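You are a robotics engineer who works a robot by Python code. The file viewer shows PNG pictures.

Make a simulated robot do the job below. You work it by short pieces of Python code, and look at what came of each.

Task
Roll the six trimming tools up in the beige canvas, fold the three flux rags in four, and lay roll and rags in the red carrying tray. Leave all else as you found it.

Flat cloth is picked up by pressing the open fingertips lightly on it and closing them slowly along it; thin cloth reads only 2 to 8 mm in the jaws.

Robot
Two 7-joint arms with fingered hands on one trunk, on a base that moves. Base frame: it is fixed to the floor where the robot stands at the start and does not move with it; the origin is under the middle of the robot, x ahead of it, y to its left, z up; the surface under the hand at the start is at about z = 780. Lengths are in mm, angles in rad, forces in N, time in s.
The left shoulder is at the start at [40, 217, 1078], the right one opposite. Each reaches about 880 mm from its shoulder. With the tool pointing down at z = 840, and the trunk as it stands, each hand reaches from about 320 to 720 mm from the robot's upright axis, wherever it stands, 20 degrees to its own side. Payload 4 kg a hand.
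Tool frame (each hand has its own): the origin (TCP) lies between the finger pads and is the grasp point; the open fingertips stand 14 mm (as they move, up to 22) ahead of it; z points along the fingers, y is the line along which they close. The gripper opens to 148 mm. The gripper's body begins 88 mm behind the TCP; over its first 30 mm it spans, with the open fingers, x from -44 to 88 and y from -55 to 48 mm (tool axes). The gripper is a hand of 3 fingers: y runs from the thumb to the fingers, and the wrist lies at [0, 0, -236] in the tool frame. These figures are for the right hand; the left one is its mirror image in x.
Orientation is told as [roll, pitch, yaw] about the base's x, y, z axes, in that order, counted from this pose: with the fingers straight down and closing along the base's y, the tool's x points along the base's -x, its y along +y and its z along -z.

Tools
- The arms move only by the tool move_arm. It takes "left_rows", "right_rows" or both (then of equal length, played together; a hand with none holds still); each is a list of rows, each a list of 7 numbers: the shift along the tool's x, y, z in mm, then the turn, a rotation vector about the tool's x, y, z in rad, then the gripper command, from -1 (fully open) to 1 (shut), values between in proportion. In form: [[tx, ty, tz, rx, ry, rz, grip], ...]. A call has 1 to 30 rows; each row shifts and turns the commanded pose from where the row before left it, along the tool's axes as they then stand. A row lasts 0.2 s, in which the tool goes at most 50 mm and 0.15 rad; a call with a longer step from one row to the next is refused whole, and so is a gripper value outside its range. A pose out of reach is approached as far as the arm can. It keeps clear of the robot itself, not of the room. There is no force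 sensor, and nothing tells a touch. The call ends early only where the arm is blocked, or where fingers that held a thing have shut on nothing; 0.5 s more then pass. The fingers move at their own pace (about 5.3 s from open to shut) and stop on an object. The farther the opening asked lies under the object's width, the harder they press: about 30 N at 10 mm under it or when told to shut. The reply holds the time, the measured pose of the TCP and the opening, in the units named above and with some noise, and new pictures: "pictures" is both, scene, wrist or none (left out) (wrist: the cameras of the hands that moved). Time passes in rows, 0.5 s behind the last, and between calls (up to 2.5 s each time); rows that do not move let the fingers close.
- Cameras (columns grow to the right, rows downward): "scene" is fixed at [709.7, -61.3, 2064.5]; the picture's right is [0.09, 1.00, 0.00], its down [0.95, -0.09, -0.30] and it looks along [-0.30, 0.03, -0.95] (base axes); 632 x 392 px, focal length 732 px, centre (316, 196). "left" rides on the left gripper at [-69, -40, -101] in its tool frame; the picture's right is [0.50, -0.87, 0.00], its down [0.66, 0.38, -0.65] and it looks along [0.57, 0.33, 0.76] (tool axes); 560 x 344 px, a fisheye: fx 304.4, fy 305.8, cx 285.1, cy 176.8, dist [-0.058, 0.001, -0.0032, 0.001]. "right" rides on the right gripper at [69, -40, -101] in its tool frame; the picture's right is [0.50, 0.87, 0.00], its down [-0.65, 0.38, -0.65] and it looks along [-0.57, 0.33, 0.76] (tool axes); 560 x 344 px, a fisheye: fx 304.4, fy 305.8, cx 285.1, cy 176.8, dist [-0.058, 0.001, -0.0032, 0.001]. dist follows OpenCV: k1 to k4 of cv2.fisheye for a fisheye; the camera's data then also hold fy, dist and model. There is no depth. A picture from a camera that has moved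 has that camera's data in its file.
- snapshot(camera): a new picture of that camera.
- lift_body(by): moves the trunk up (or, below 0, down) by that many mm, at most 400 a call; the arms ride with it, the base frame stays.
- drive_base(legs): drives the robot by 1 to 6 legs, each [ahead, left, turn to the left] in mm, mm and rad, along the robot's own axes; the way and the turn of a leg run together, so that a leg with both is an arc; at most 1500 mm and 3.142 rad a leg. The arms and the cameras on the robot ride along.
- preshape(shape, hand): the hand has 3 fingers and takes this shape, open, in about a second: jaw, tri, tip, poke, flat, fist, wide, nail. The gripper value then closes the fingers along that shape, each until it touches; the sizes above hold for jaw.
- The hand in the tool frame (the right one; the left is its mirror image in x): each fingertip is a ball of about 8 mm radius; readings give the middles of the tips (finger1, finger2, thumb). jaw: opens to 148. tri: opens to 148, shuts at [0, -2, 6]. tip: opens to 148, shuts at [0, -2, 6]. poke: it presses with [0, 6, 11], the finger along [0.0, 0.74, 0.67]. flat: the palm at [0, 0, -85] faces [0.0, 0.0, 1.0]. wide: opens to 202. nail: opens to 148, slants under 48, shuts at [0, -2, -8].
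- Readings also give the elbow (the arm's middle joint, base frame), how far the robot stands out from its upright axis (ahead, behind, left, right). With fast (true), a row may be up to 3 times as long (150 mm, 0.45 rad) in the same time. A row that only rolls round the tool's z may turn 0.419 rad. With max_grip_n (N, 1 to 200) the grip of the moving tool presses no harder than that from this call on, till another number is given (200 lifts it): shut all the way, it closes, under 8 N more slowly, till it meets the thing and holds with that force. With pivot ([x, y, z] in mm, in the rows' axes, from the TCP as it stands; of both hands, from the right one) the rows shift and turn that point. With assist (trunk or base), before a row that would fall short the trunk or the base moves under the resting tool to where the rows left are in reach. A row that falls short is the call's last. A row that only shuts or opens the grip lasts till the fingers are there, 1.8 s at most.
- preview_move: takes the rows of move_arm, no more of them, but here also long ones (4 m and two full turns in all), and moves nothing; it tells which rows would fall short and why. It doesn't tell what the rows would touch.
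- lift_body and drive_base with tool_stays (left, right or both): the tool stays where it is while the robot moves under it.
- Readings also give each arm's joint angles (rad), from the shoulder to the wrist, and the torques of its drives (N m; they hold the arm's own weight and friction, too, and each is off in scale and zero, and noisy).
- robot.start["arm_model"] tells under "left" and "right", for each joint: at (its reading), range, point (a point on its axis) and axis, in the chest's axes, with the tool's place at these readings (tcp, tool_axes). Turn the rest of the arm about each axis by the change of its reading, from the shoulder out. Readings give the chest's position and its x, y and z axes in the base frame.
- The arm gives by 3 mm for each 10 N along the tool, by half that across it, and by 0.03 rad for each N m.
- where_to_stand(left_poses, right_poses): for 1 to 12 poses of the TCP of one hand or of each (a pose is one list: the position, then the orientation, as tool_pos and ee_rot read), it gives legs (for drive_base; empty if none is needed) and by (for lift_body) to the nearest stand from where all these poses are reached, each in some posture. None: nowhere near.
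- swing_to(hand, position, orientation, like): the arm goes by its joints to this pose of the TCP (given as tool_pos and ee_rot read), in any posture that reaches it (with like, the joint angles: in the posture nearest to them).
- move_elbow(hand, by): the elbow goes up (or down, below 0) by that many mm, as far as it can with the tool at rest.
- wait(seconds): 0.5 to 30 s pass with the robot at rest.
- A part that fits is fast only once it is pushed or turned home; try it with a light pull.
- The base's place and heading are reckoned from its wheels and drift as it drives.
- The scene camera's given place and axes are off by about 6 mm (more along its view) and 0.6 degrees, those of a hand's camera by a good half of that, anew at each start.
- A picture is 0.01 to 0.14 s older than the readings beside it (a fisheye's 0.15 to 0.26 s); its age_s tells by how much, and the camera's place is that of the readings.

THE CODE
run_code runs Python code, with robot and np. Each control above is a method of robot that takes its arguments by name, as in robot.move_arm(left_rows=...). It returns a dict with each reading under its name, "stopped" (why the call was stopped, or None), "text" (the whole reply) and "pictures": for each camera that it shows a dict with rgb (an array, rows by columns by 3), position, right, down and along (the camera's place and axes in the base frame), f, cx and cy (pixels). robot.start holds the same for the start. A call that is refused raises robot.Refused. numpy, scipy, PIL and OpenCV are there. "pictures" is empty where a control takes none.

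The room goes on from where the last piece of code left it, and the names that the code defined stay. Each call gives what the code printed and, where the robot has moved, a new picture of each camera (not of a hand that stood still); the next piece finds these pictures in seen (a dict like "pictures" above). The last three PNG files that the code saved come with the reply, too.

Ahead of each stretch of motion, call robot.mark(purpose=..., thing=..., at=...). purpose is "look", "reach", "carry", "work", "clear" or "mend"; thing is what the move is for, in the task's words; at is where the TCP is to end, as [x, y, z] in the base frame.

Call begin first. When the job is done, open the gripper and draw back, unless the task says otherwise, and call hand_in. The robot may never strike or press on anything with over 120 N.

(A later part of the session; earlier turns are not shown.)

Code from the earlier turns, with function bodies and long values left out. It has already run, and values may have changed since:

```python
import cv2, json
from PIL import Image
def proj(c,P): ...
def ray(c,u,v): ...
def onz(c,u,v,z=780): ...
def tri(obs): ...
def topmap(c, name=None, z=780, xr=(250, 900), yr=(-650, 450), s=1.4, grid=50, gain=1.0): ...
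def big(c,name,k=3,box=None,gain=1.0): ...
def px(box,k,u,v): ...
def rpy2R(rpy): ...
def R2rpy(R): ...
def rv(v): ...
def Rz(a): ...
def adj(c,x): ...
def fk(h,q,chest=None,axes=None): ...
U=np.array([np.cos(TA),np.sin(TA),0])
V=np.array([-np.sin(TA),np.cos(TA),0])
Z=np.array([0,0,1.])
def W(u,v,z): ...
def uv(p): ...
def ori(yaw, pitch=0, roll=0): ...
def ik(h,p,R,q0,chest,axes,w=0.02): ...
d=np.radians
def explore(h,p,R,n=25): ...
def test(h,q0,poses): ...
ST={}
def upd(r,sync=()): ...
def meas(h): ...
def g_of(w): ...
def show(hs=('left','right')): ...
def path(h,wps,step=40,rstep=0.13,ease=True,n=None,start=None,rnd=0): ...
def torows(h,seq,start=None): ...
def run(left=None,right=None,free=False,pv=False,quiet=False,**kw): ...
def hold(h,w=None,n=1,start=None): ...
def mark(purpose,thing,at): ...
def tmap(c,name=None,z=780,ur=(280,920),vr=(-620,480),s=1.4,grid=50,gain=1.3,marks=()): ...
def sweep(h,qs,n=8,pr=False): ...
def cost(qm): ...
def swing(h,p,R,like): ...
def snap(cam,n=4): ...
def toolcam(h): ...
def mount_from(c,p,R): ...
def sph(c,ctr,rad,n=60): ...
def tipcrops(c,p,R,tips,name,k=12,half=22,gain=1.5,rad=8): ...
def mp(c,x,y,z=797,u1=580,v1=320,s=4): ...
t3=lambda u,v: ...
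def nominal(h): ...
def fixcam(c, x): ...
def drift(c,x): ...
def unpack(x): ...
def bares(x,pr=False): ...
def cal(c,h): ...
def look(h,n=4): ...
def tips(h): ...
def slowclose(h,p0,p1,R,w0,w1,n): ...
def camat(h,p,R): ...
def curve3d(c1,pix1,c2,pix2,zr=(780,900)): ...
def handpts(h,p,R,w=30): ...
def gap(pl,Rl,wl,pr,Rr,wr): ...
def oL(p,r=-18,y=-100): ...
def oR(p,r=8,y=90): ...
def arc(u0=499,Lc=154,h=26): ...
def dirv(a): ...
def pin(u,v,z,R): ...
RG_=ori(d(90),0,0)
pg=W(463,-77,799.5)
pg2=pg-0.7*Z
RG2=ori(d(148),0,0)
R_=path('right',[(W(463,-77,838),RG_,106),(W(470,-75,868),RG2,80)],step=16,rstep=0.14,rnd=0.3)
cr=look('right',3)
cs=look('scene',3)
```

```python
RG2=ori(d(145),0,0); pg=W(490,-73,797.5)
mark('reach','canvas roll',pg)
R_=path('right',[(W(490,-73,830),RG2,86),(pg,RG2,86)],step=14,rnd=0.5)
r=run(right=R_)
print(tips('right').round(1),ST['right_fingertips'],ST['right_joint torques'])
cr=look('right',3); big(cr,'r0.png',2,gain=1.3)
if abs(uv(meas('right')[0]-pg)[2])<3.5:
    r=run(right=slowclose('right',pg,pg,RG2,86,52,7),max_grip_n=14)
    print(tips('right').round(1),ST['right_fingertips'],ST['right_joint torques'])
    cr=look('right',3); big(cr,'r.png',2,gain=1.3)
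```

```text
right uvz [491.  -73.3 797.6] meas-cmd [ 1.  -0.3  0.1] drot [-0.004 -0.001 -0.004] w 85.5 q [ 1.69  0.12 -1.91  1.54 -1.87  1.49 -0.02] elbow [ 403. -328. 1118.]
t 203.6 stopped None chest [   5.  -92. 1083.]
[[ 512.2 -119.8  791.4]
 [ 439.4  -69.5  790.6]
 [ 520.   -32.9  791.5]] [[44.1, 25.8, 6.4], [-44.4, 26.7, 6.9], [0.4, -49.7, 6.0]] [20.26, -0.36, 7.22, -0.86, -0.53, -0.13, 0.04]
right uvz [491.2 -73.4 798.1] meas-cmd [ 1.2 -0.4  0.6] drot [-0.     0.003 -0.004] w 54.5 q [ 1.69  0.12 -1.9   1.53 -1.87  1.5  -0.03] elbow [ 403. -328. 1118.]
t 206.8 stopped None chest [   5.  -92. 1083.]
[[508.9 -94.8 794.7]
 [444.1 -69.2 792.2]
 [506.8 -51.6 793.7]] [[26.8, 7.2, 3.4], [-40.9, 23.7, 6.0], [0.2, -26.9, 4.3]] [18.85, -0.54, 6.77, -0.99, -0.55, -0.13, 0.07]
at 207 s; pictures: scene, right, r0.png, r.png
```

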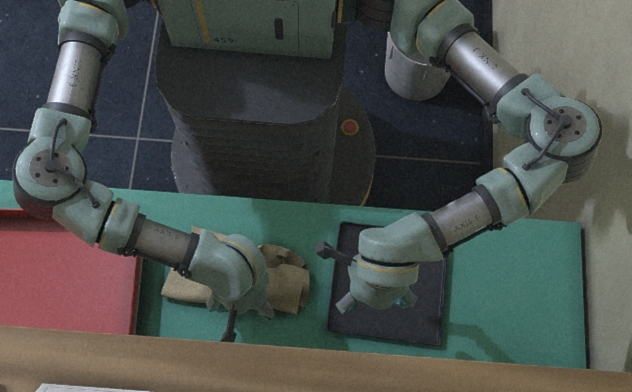

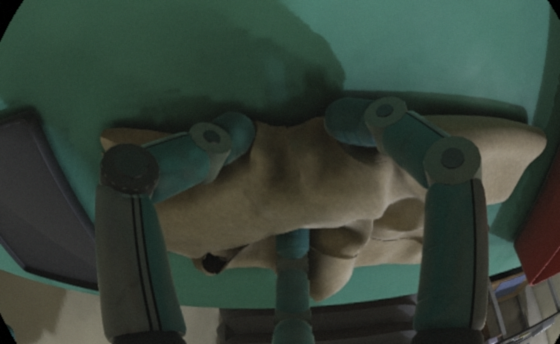

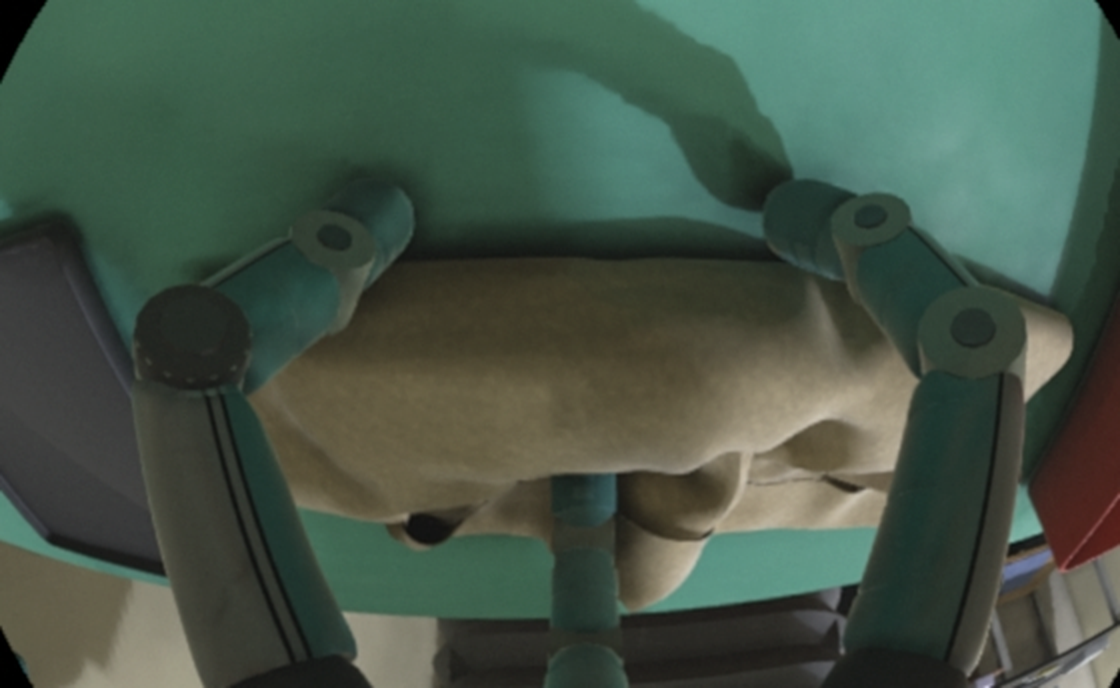

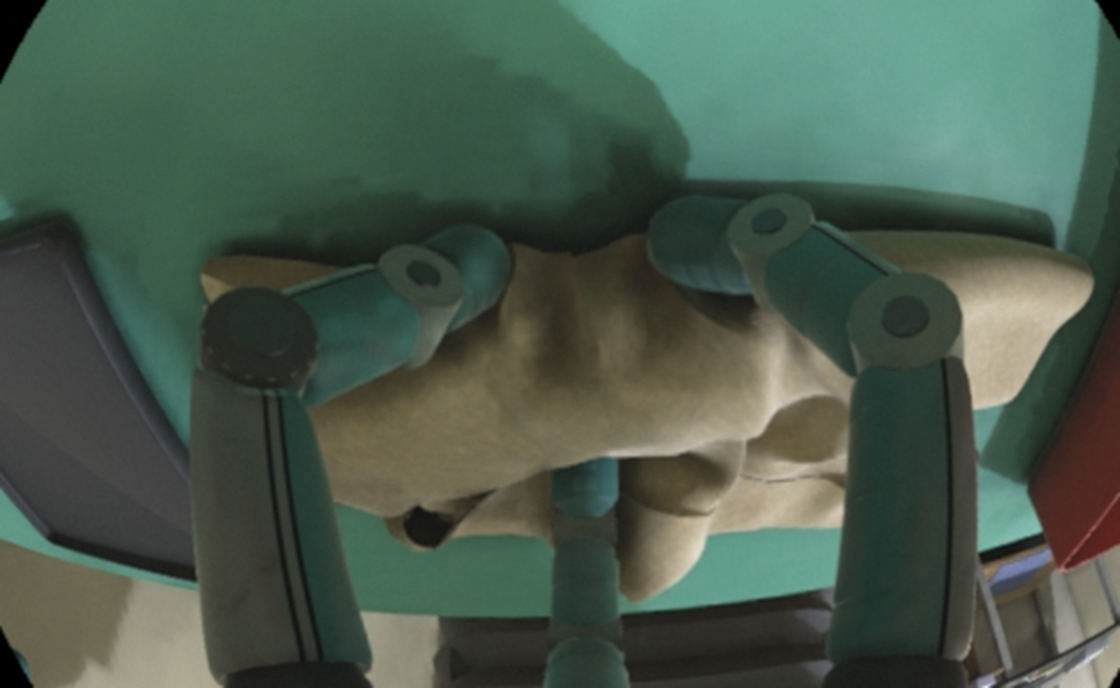

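```python
mark('carry','canvas roll',W(500,-73,900))
R_=[(pg,RG2,g_of(48))]+path('right',[(W(488,-73,822),RG2,48)],step=7,start=(pg,RG2,g_of(48)))
r=run(right=R_,max_grip_n=16)
print(tips('right').round(1),ST['right_fingertips'],ST['right_joint torques'])
cr=look('right',3); big(cr,'r.png',2,gain=1.3)
cs=look('scene',3); tmap(cs,'s.png',z=810,ur=(300,600),vr=(-300,120),s=3,gain=1.5)
```

```text
right uvz [489.6 -73.7 821.4] meas-cmd [ 1.6 -0.7 -0.6] drot [-0.005 -0.002 -0.002] w 52.2 q [ 1.74  0.13 -1.89  1.56 -1.85  1.52 -0.03] elbow [ 402. -331. 1134.]
t 209.1 stopped None chest [   5.  -92. 1082.]
[[508.  -93.7 816.6]
 [442.9 -69.7 815.5]
 [504.3 -53.6 816.5]] [[26.5, 5.8, 4.9], [-40.5, 23.6, 5.7], [0.5, -24.9, 4.9]] [20.54, -0.21, 8.41, -1.16, -0.14, 0.18, -0.04]
at 210 s; pictures: scene, right, r.png, s.png
```

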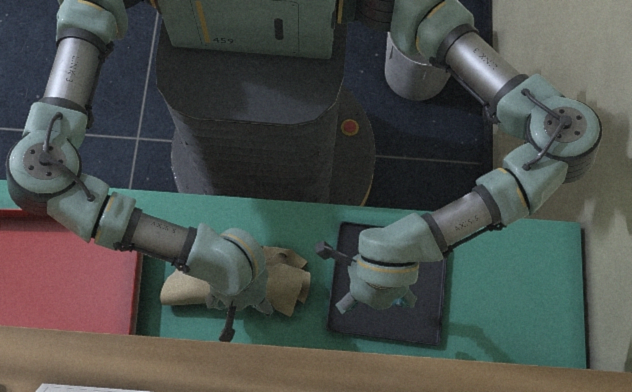

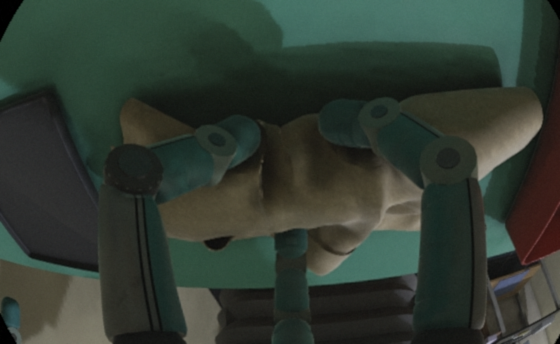

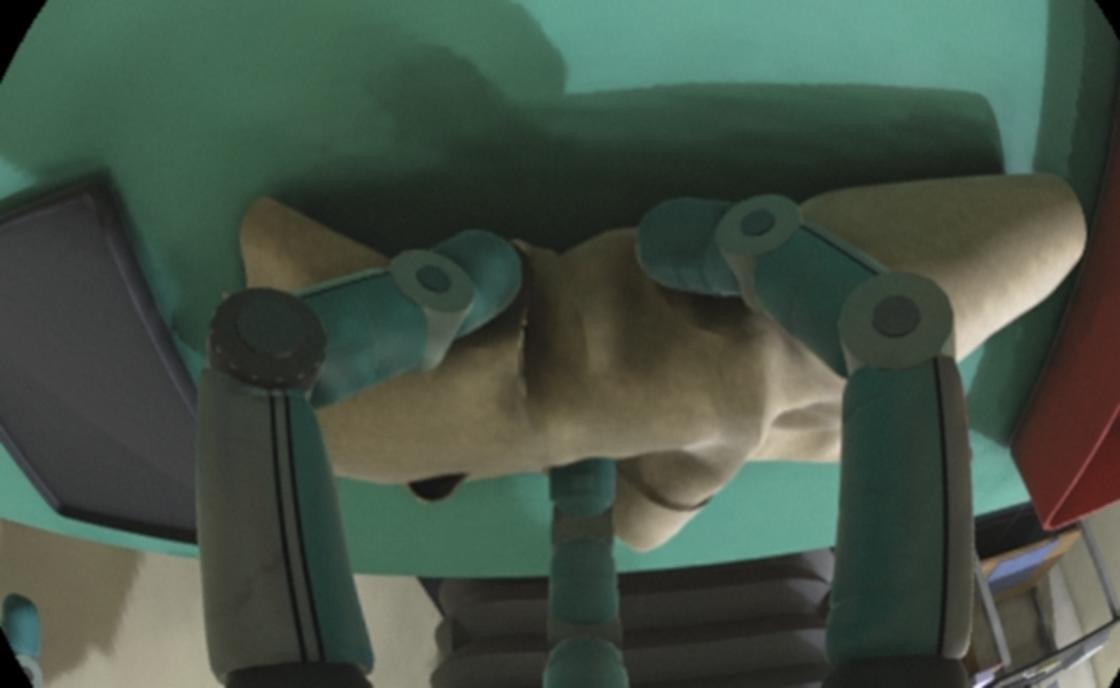

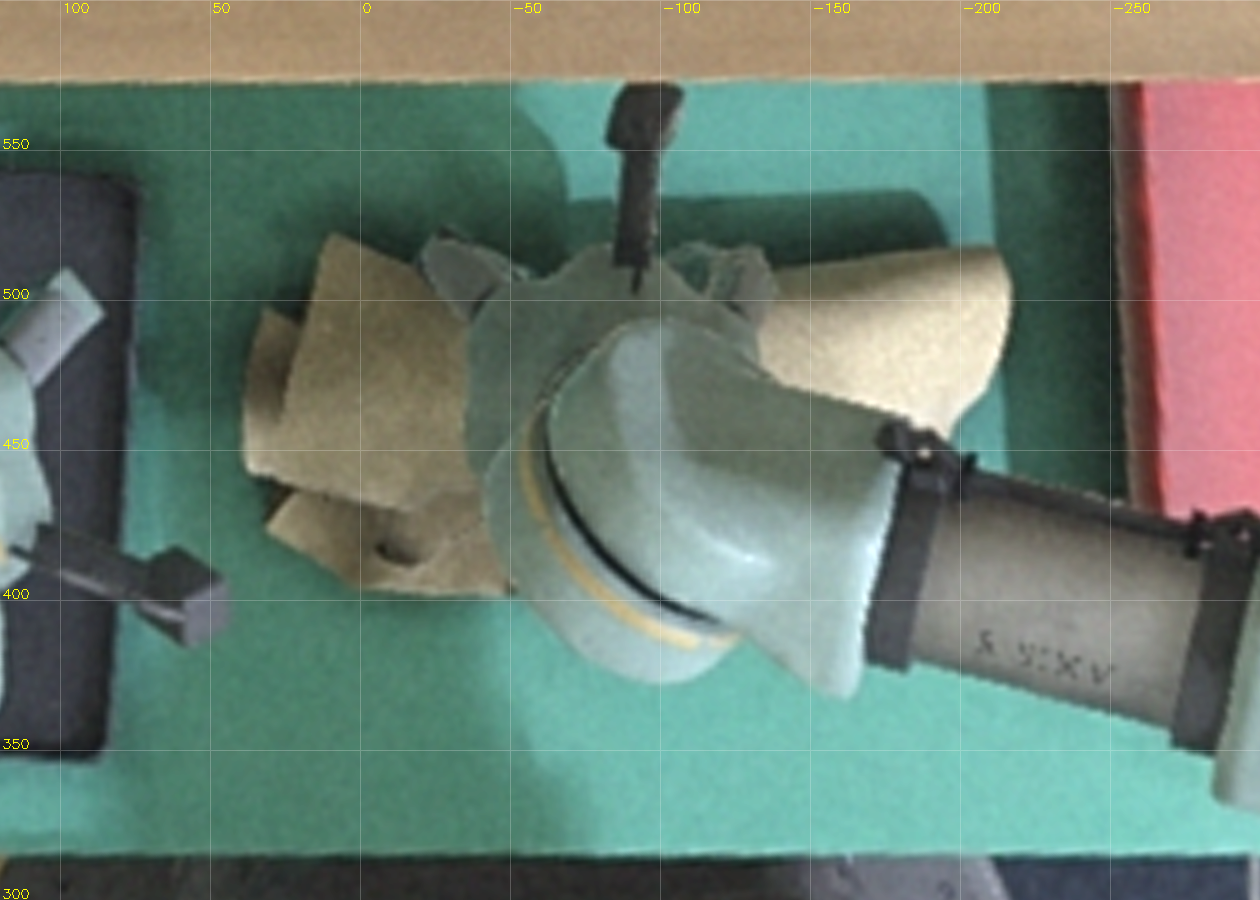

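```python
wl=[(W(450,135,900),ori(d(-15),0,d(-5))),(W(425,130,890),ori(d(50),0,d(-12))),(W(405,120,875),ori(d(112),0,d(-22)))]
test('left',ST['left_joint angles'],[(str(i),)+w for i,w in enumerate(wl)])
L=path('left',wl,rstep=0.145,ease=False)
R_=path('right',[(W(500,-80,905),RG2)],n=14)
print(len(L),gap(*wl[-1],60,*R_[-1][:2],52))
r=run(left=L,right=R_,pv=True)
```

```text
0                      [ 2.08  0.82 -2.11  1.97  2.3  -1.47  2.74] err 0.0 0.0 elbow [ 285.  372. 1199.] wrist [ 450.  156. 1135.]
1                      [ 2.25  0.79 -2.56  1.86  2.7  -1.04  2.99] err 20.6 0.283 elbow [ 268.  370. 1232.] wrist [ 468.  227. 1100.]
2                      [ 1.94  1.17 -2.56  2.15  2.85 -0.18  2.99] err 62.2 0.657 elbow [ 200.  452. 1117.] wrist [346. 281. 953.]
24 (np.float64(142.4), (np.int64(17), np.int64(17)))
24 rows; left hand would fall short: row 13, 14, 15, 16, 17, 18, 19, 20, 21, 22, 23, 24 (row 13: joint 3, 7 at its end (1 is at the shoulder); short by 3.0 mm and 0.052 rad; another posture of the arm reaches the last pose; with assist the robot looks for a place from which the rows are in reach)
left fingertips at the last pose, as now bent (base frame): [[394.0, 76.0, 860.0], [409.0, 16.0, 883.0], [457.0, 57.0, 863.0]]
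right fingertips at the last pose, as now bent (base frame): [[497.0, -183.0, 901.0], [437.0, -148.0, 899.0], [500.0, -143.0, 901.0]]
at 213 s; pictures: scene
```

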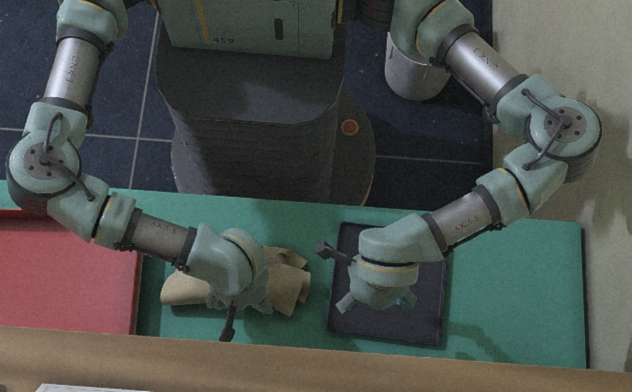

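```python
wl=[(W(440,135,895),ori(d(-150),0,d(-10))),(W(400,120,880),ori(d(-220),d(3),d(-24)))]
test('left',ST['left_joint angles'],[(str(i),)+w for i,w in enumerate(wl)])
L=path('left',wl,rstep=0.145,ease=False)
R_=path('right',[(W(500,-80,905),RG2)],n=13)
print(len(L),gap(*wl[-1],60,*R_[-1][:2],52))
mark('carry','canvas roll',R_[-1][0])
r=run(left=L,right=R_)
print(ST['right_fingertips'])
cr=look('right',3); big(cr,'r.png',2,gain=1.3); cl=look('left',3); big(cl,'l.png',2,gain=1.3)
cs=look('scene',3); tmap(cs,'s.png',z=890,ur=(300,600),vr=(-300,120),s=3,gain=1.5)
```

```text
0                      [ 1.69  0.95 -1.58  2.    2.3  -1.77  0.56] err 0.0 0.0 elbow [ 278.  403. 1110.] wrist [ 440.  176. 1127.]
1                      [ 1.38  1.12 -1.29  2.18  2.19 -1.57 -0.75] err 0.0 0.0 elbow [ 225.  440. 1057.] wrist [ 388.  216. 1095.]
18 (np.float64(142.4), (np.int64(17), np.int64(17)))
left uvz [401.4 119.2 879.2] meas-cmd [ 1.4 -0.8 -0.8] drot [-0.     0.001  0.   ] w 59.9 q [ 1.36  1.12 -1.25  2.19  2.2  -1.6  -0.73] elbow [ 225.  438. 1053.]
right uvz [502.4 -80.6 904.4] meas-cmd [ 2.4 -0.6 -0.6] drot [-0.005 -0.002 -0.004] w 52.4 q [ 1.88  0.14 -1.84  1.5  -1.74  1.65 -0.18] elbow [ 389. -336. 1187.]
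t 217.1 stopped None chest [   5.  -92. 1082.]
[[26.5, 5.8, 4.9], [-40.5, 23.6, 5.7], [0.5, -24.9, 4.9]]
at 219 s; pictures: scene, right, left, r.png, l.png, s.png
```

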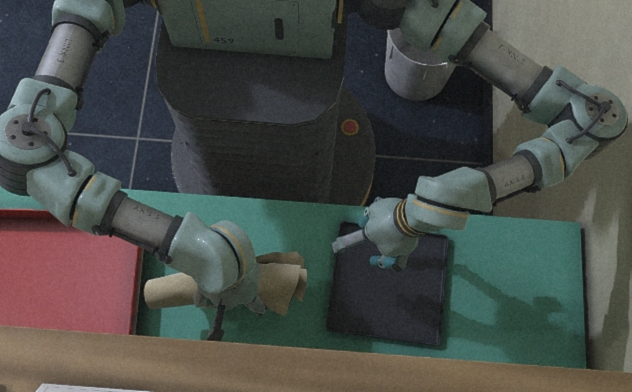

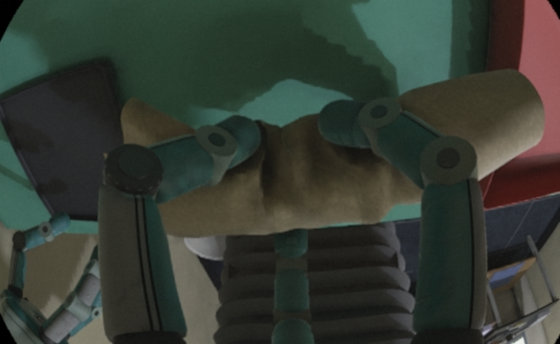

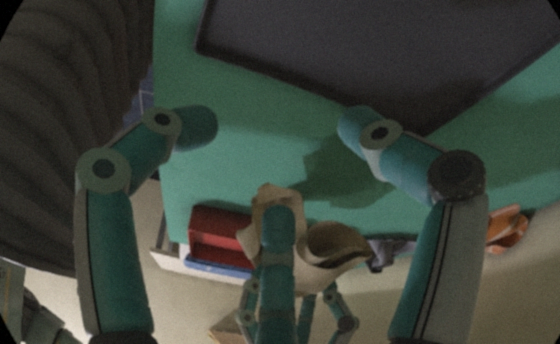

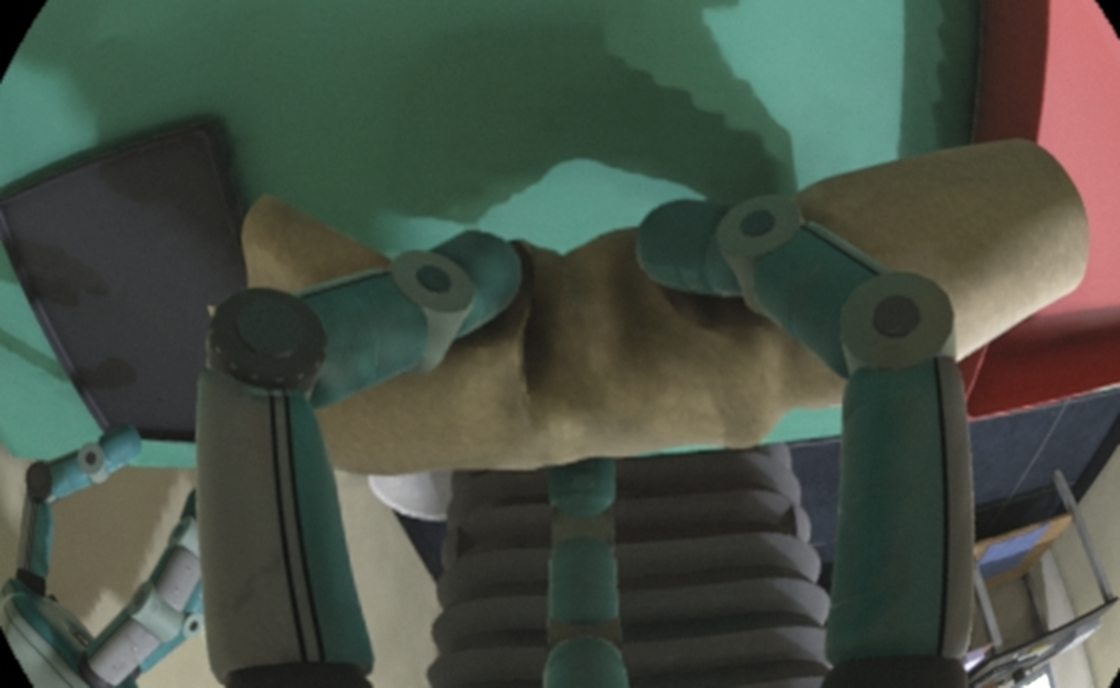

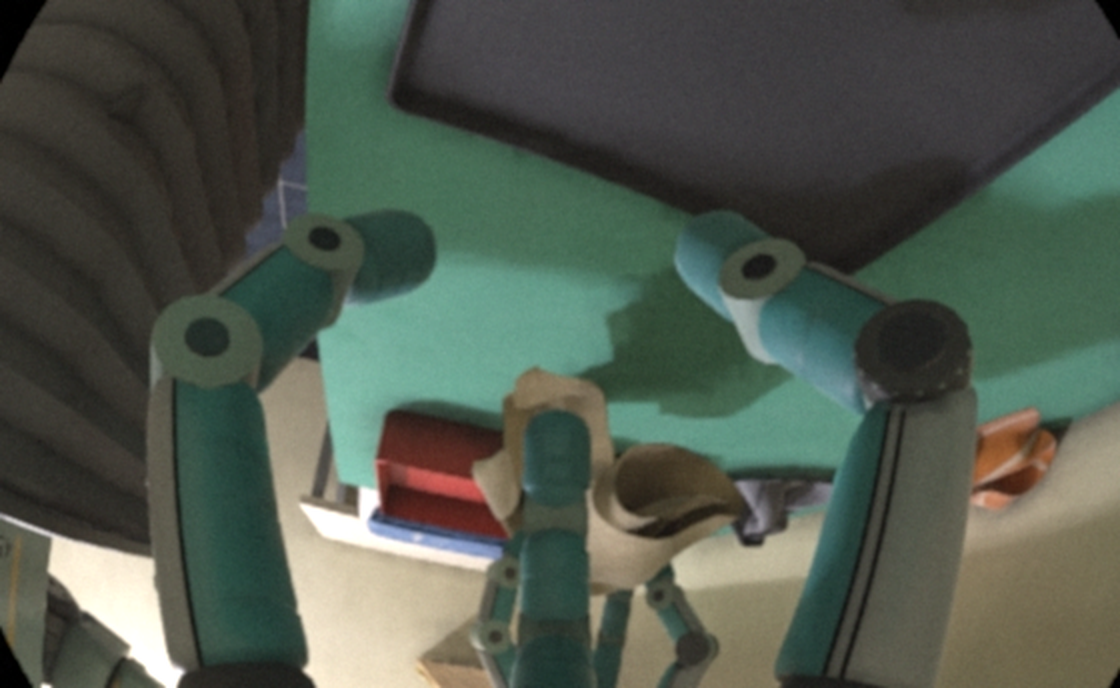

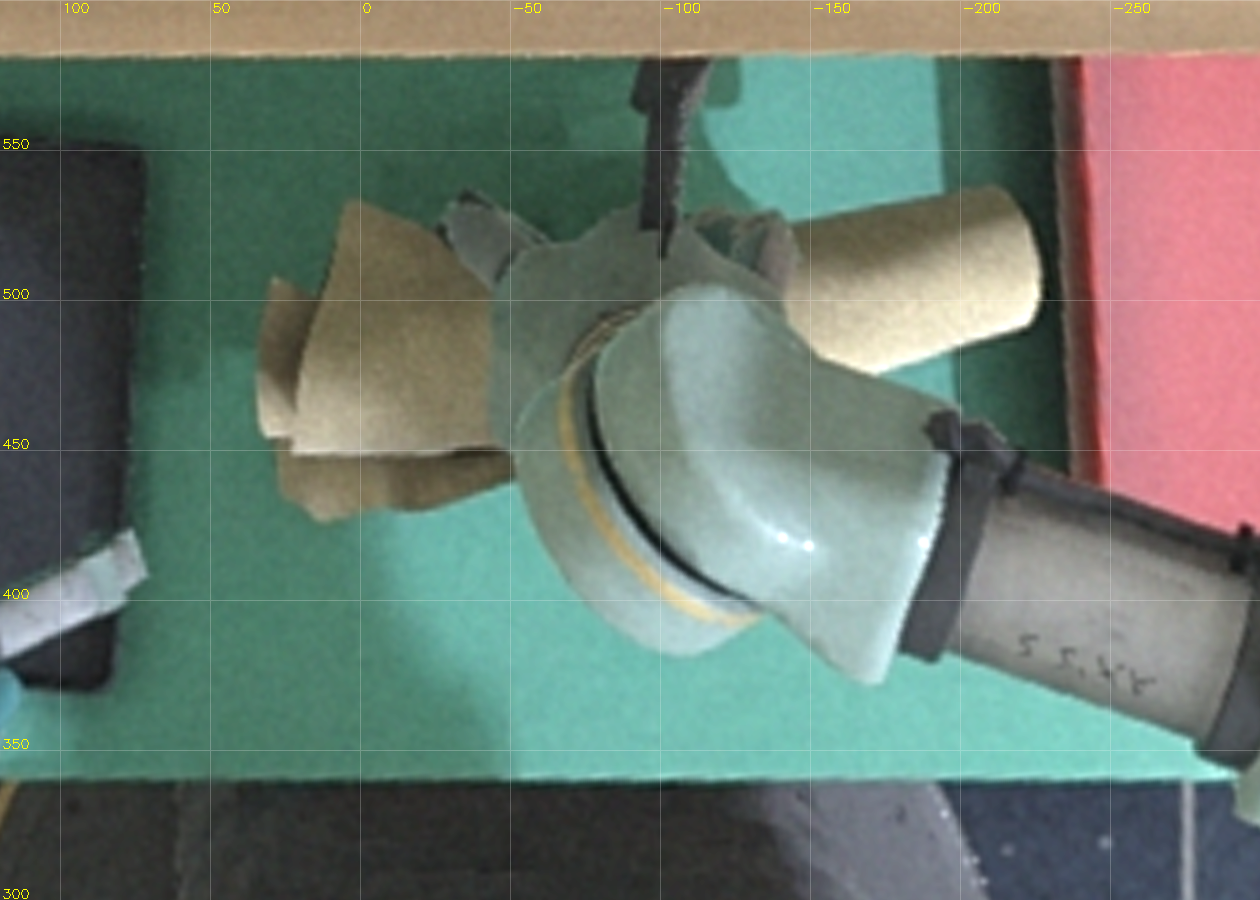

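```python
def vmap(c,name,v,ur,zr,s=4,gain=1.5,grid=20):
    H=int((zr[1]-zr[0])*s); Wd=int((ur[1]-ur[0])*s)
    ZZ,XX=np.meshgrid(zr[1]-np.arange(H)/s,ur[0]+np.arange(Wd)/s,indexing='ij')
    q=proj(c,XX[...,None]*U+v*V+ZZ[...,None]*Z).astype(np.float32)
    im=np.clip(cv2.remap(c['rgb'],q[...,0],q[...,1],cv2.INTER_CUBIC)*float(gain),0,255).astype(np.uint8)
    ov=im.copy()
    us=range(int(np.ceil(ur[0]/grid))*grid,int(ur[1])+1,grid); zs=range(int(np.ceil(zr[0]/grid))*grid,int(zr[1])+1,grid)
    for x in us: k=int((x-ur[0])*s); cv2.line(ov,(k,0),(k,H),(255,255,255),1)
    for z in zs: r=int((zr[1]-z)*s); cv2.line(ov,(0,r),(Wd,r),(255,255,255),1)
    im=cv2.addWeighted(ov,0.2,im,0.8,0)
    for x in us: cv2.putText(im,str(x),(int((x-ur[0])*s)+2,12),0,0.45,(255,255,0),1)
    for z in zs: cv2.putText(im,str(z),(2,int((zr[1]-z)*s)-2),0,0.45,(255,255,0),1)
    Image.fromarray(im).save(name)
cl=look('left',8)
vmap(cl,'l.png',15,(360,580),(780,960),s=5,gain=1.6); print(uv(cl['position']))
```

```text
[372.41788553 230.59715481 938.18421359]
at 222 s; pictures: l.png
```

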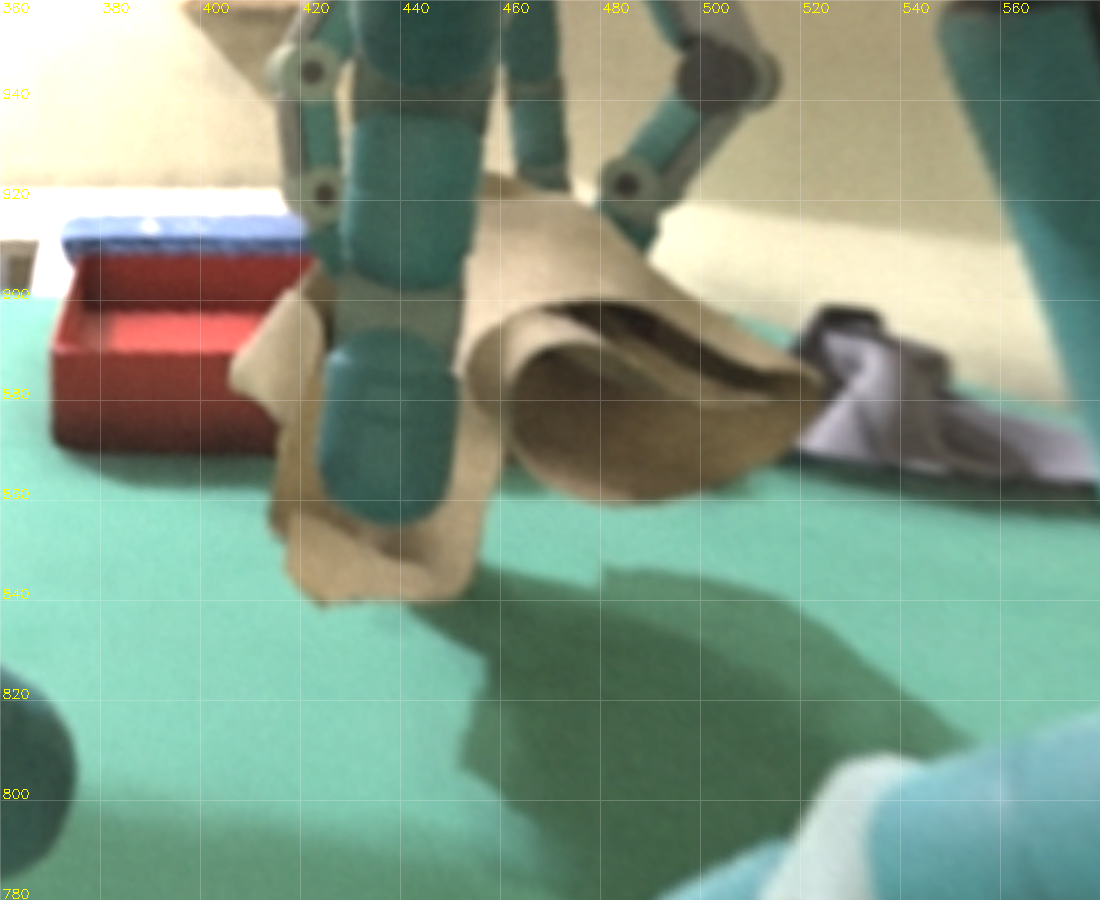

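```python
R3=ori(d(148),d(8),0)
wr=[(W(510,-190,932),ori(d(146),d(3),0)),(W(535,-340,932),ori(d(147),d(6),0)),(W(555,-403,905),R3)]
test('right',ST['right_joint angles'],[(str(i),)+w for i,w in enumerate(wr)]+[('a',W(585,-403,860),R3),('b',W(455,-405,808),ori(d(148),d(-20),0))])
mark('carry','canvas roll',W(460,-405,808))
r=run(right=path('right',wr,step=28,rnd=0.8))
print(ST['right_fingertips'])
cr=look('right',3); big(cr,'r.png',2,gain=1.3); cl=look('left',3); big(cl,'l.png',2,gain=1.3)
tmap(cr,'m.png',z=829,ur=(320,700),vr=(-660,-200),s=2.5,gain=1.5)
```

```text
0                      [ 1.96  0.41 -1.89  1.67 -1.77  1.64 -0.3 ] err 0.0 0.0 elbow [ 363. -432. 1206.] wrist [ 498. -190. 1167.]
1                      [ 2.01  0.72 -1.99  1.68 -1.82  1.62 -0.6 ] err 0.0 0.0 elbow [ 309. -531. 1198.] wrist [ 510. -340. 1166.]
2                      [ 1.97  0.82 -2.03  1.6  -1.85  1.55 -0.75] err 0.0 0.0 elbow [ 293. -558. 1176.] wrist [ 522. -403. 1138.]
a                      [ 1.85  0.76 -2.02  1.47 -1.84  1.46 -0.77] err 0.0 0.0 elbow [ 316. -541. 1150.] wrist [ 552. -403. 1093.]
b                      [ 1.8   0.76 -2.15  1.54 -1.69  1.74 -0.92] err 0.0 0.0 elbow [ 317. -545. 1132.] wrist [ 536. -405. 1029.]
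right uvz [ 556.4 -405.2  904.2] meas-cmd [ 1.4 -2.2 -0.8] drot [-0.003  0.    -0.003] w 52.4 q [ 1.97  0.82 -2.02  1.61 -1.86  1.56 -0.74] elbow [ 289. -561. 1176.]
t 225.5 stopped None chest [   4.  -94. 1083.]
[[26.5, 5.8, 4.9], [-40.5, 23.6, 5.7], [0.5, -24.9, 4.9]]
at 227 s; pictures: scene, right, r.png, l.png, m.png
```

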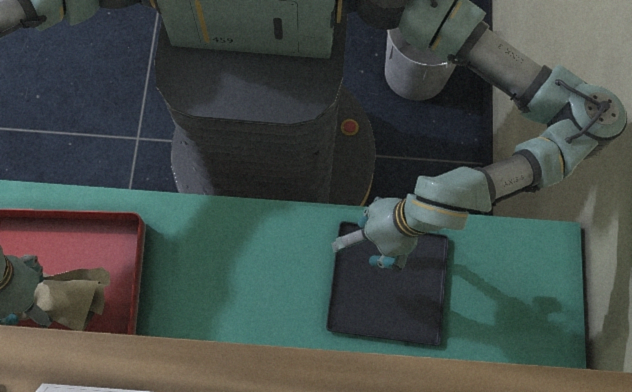

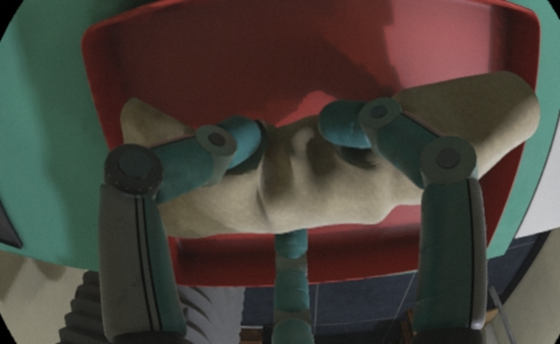

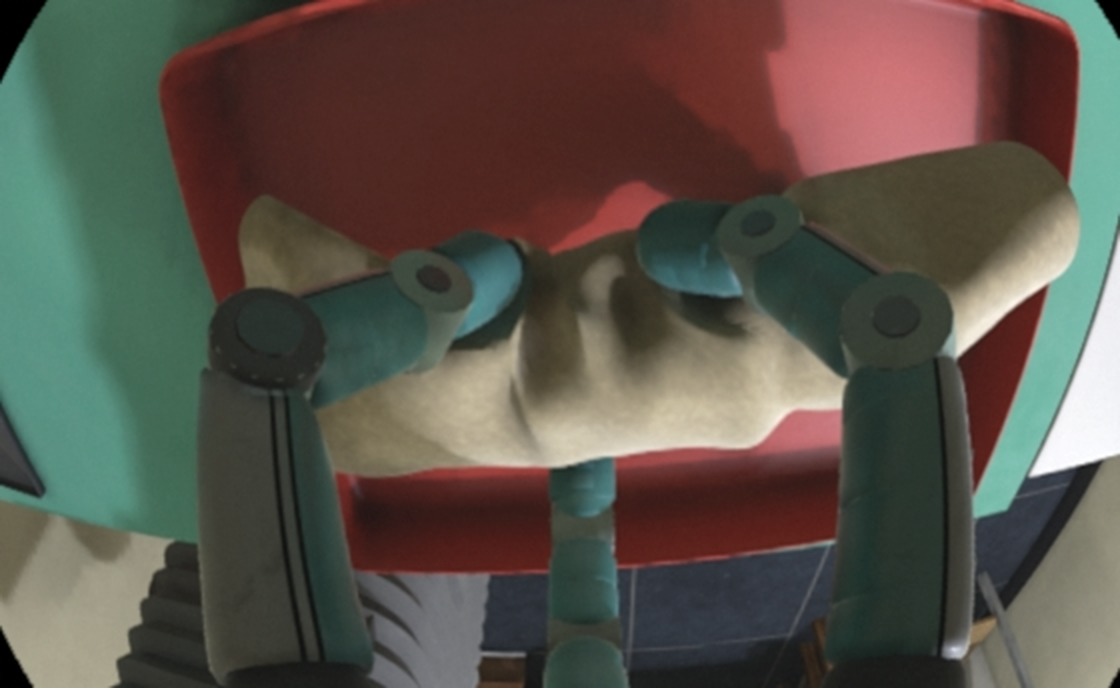

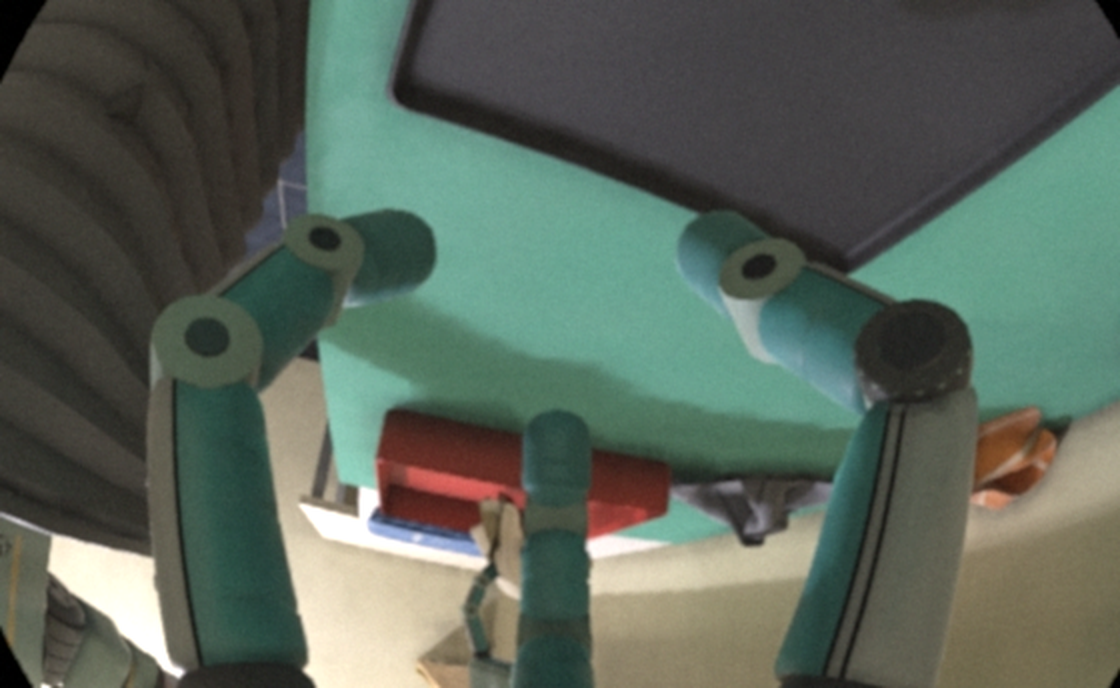

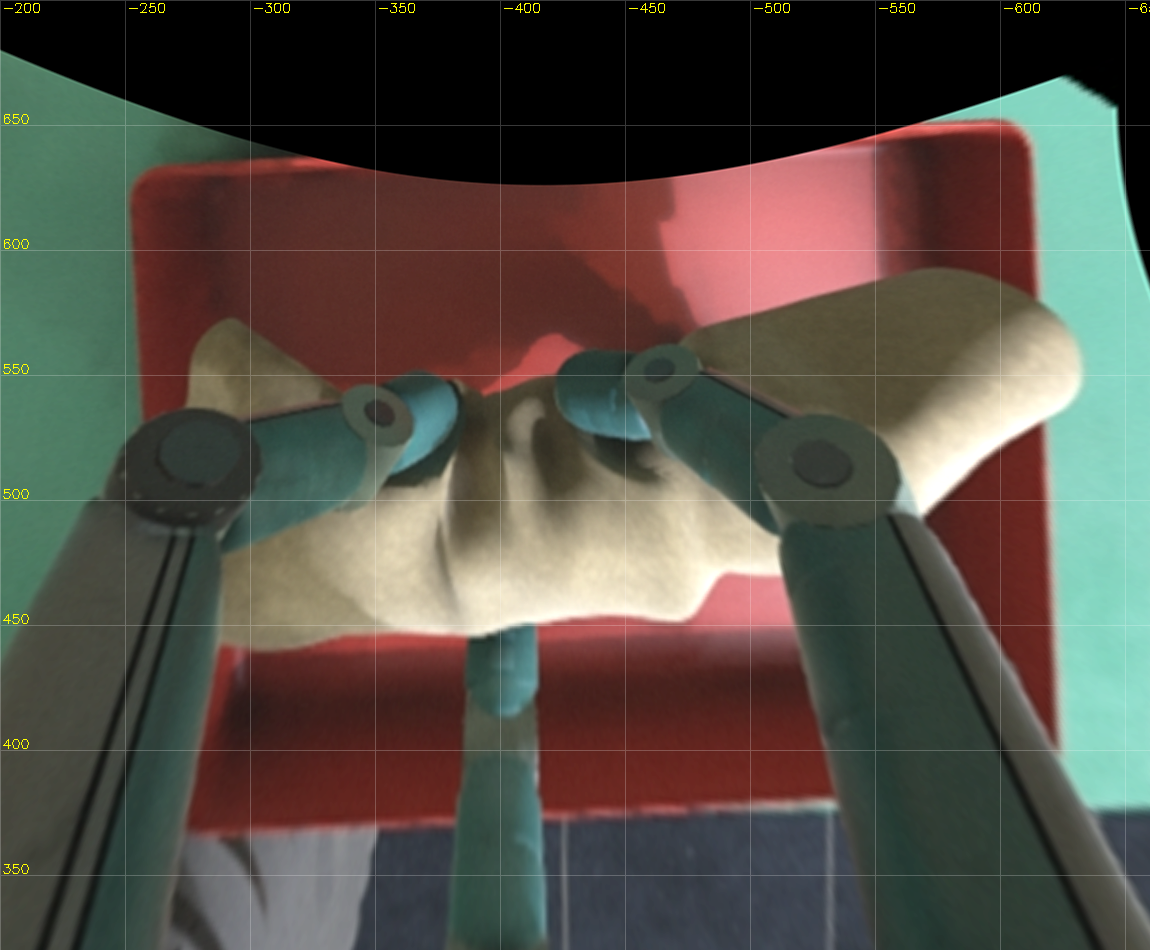

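```python
wr=[(W(590,-414,868),R3),(W(580,-415,842),ori(d(148),d(5),0)),(W(545,-417,820),ori(d(148),0,0)),(W(465,-420,813),ori(d(148),d(-3),0))]
mark('work','roll the tail of the canvas under the roll',wr[-1][0])
r=run(right=path('right',wr,step=15,rnd=0.6))
print(ST['right_fingertips'])
cr=look('right',3); big(cr,'r.png',2,gain=1.5)
cs=look('scene',3); tmap(cs,'s.png',z=800,ur=(340,600),vr=(-560,-220),s=3,gain=1.5)
tmap(cr,'m.png',z=788,ur=(360,600),vr=(-620,-230),s=3,gain=1.7)
```

```text
right uvz [ 467.  -420.8  812.7] meas-cmd [ 2.  -0.8 -0.3] drot [ 0.     0.001 -0.003] w 52.4 q [ 1.86  0.94 -2.1   1.8  -1.87  1.52 -0.66] elbow [ 270. -590. 1136.]
t 230.3 stopped None chest [   4.  -94. 1083.]
[[25.7, 5.0, 3.5], [-40.5, 23.6, 5.7], [0.5, -24.9, 4.9]]
at 231 s; pictures: scene, right, r.png, s.png, m.png
```

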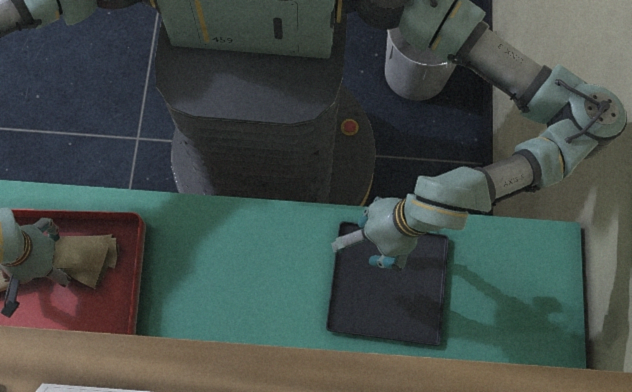

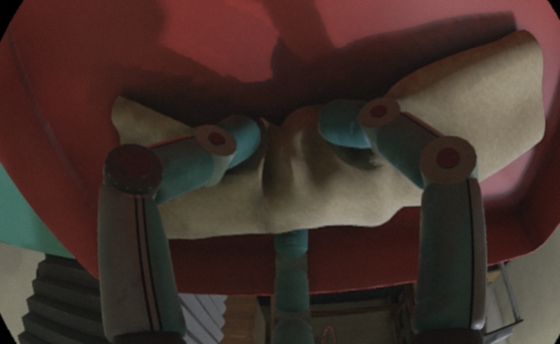

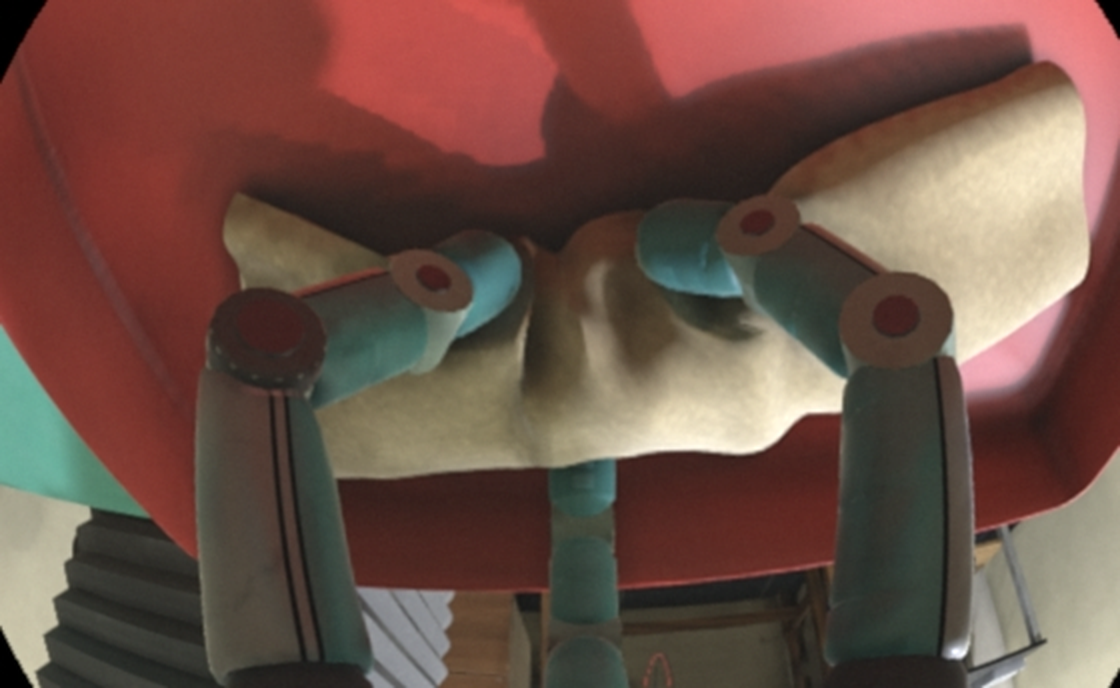

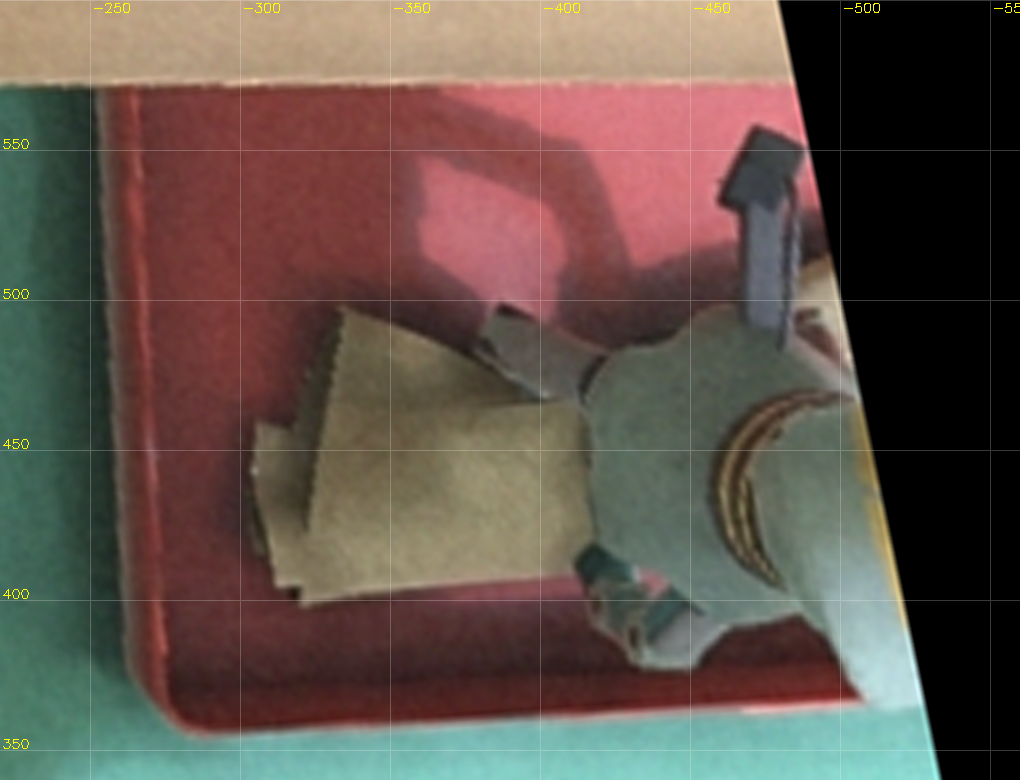

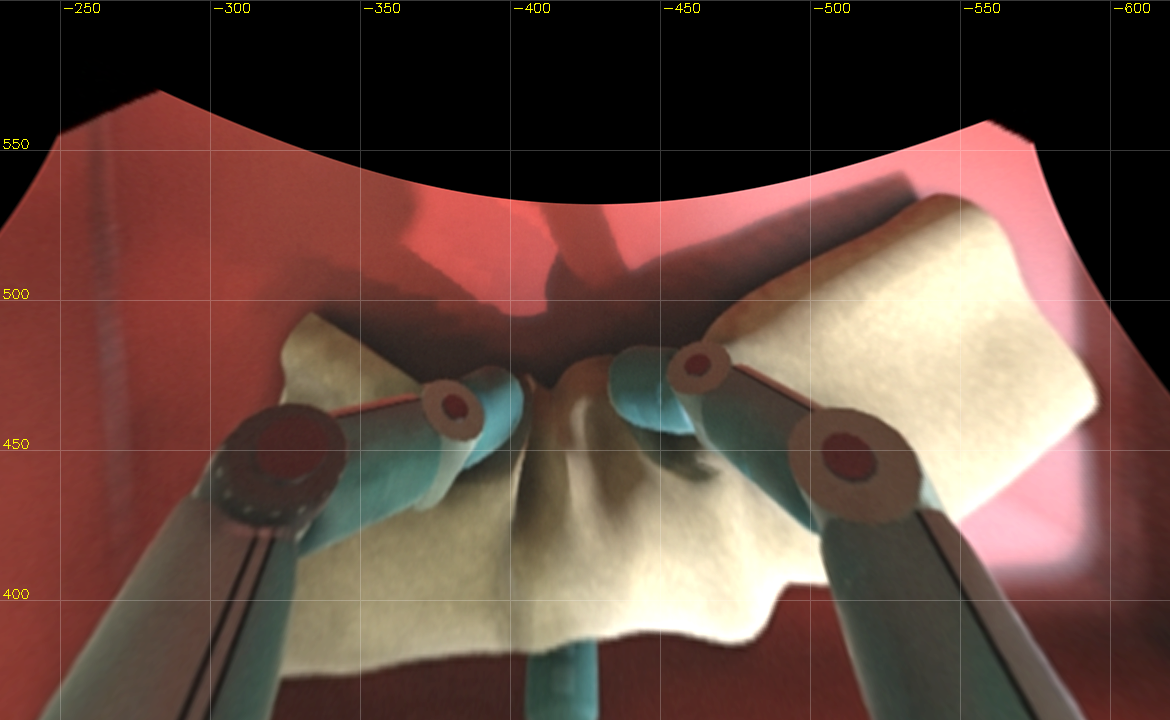

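```python
R4=ori(d(141),d(-5),0); p4=W(459,-422,805)
mark('carry','canvas roll',p4)
r=run(right=path('right',[(p4,R4)],n=3))
print(ST['right_joint torques'])
mark('clear','canvas roll',W(480,-420,890))
p5=W(463,-422,805.5)
R_=slowclose('right',p4,p5,R4,50,84,7)
R_+=path('right',[(W(468,-421,845),R4,84),(W(490,-415,905),ori(d(138),d(0),0),84)],step=20,start=R_[-1],rnd=0.5)
r=run(right=R_)
cr=look('right',3); big(cr,'r.png',2,gain=1.5)
cs=look('scene',3); tmap(cs,'s.png',z=800,ur=(340,600),vr=(-560,-220),s=3,gain=1.5)
tmap(cr,'m.png',z=795,ur=(360,600),vr=(-620,-230),s=3,gain=1.7)
```

```text
right uvz [ 460.6 -422.4  805. ] meas-cmd [ 1.6 -0.4  0. ] drot [-0.002  0.002  0.   ] w 52.4 q [ 1.84  0.93 -2.1   1.79 -1.87  1.54 -0.56] elbow [ 272. -589. 1132.]
t 232.9 stopped None chest [   4.  -93. 1083.]
[16.27, -3.46, 7.16, -0.74, -0.24, 0.32, 0.0]
right uvz [ 491.4 -415.   904.5] meas-cmd [ 1.4  0.  -0.5] drot [0.002 0.002 0.001] w 84.2 q [ 2.02  0.91 -2.05  1.74 -1.83  1.7  -0.61] elbow [ 265. -582. 1178.]
t 236.4 stopped None chest [   4.  -93. 1083.]
at 236 s; pictures: scene, right, r.png, s.png, m.png
```

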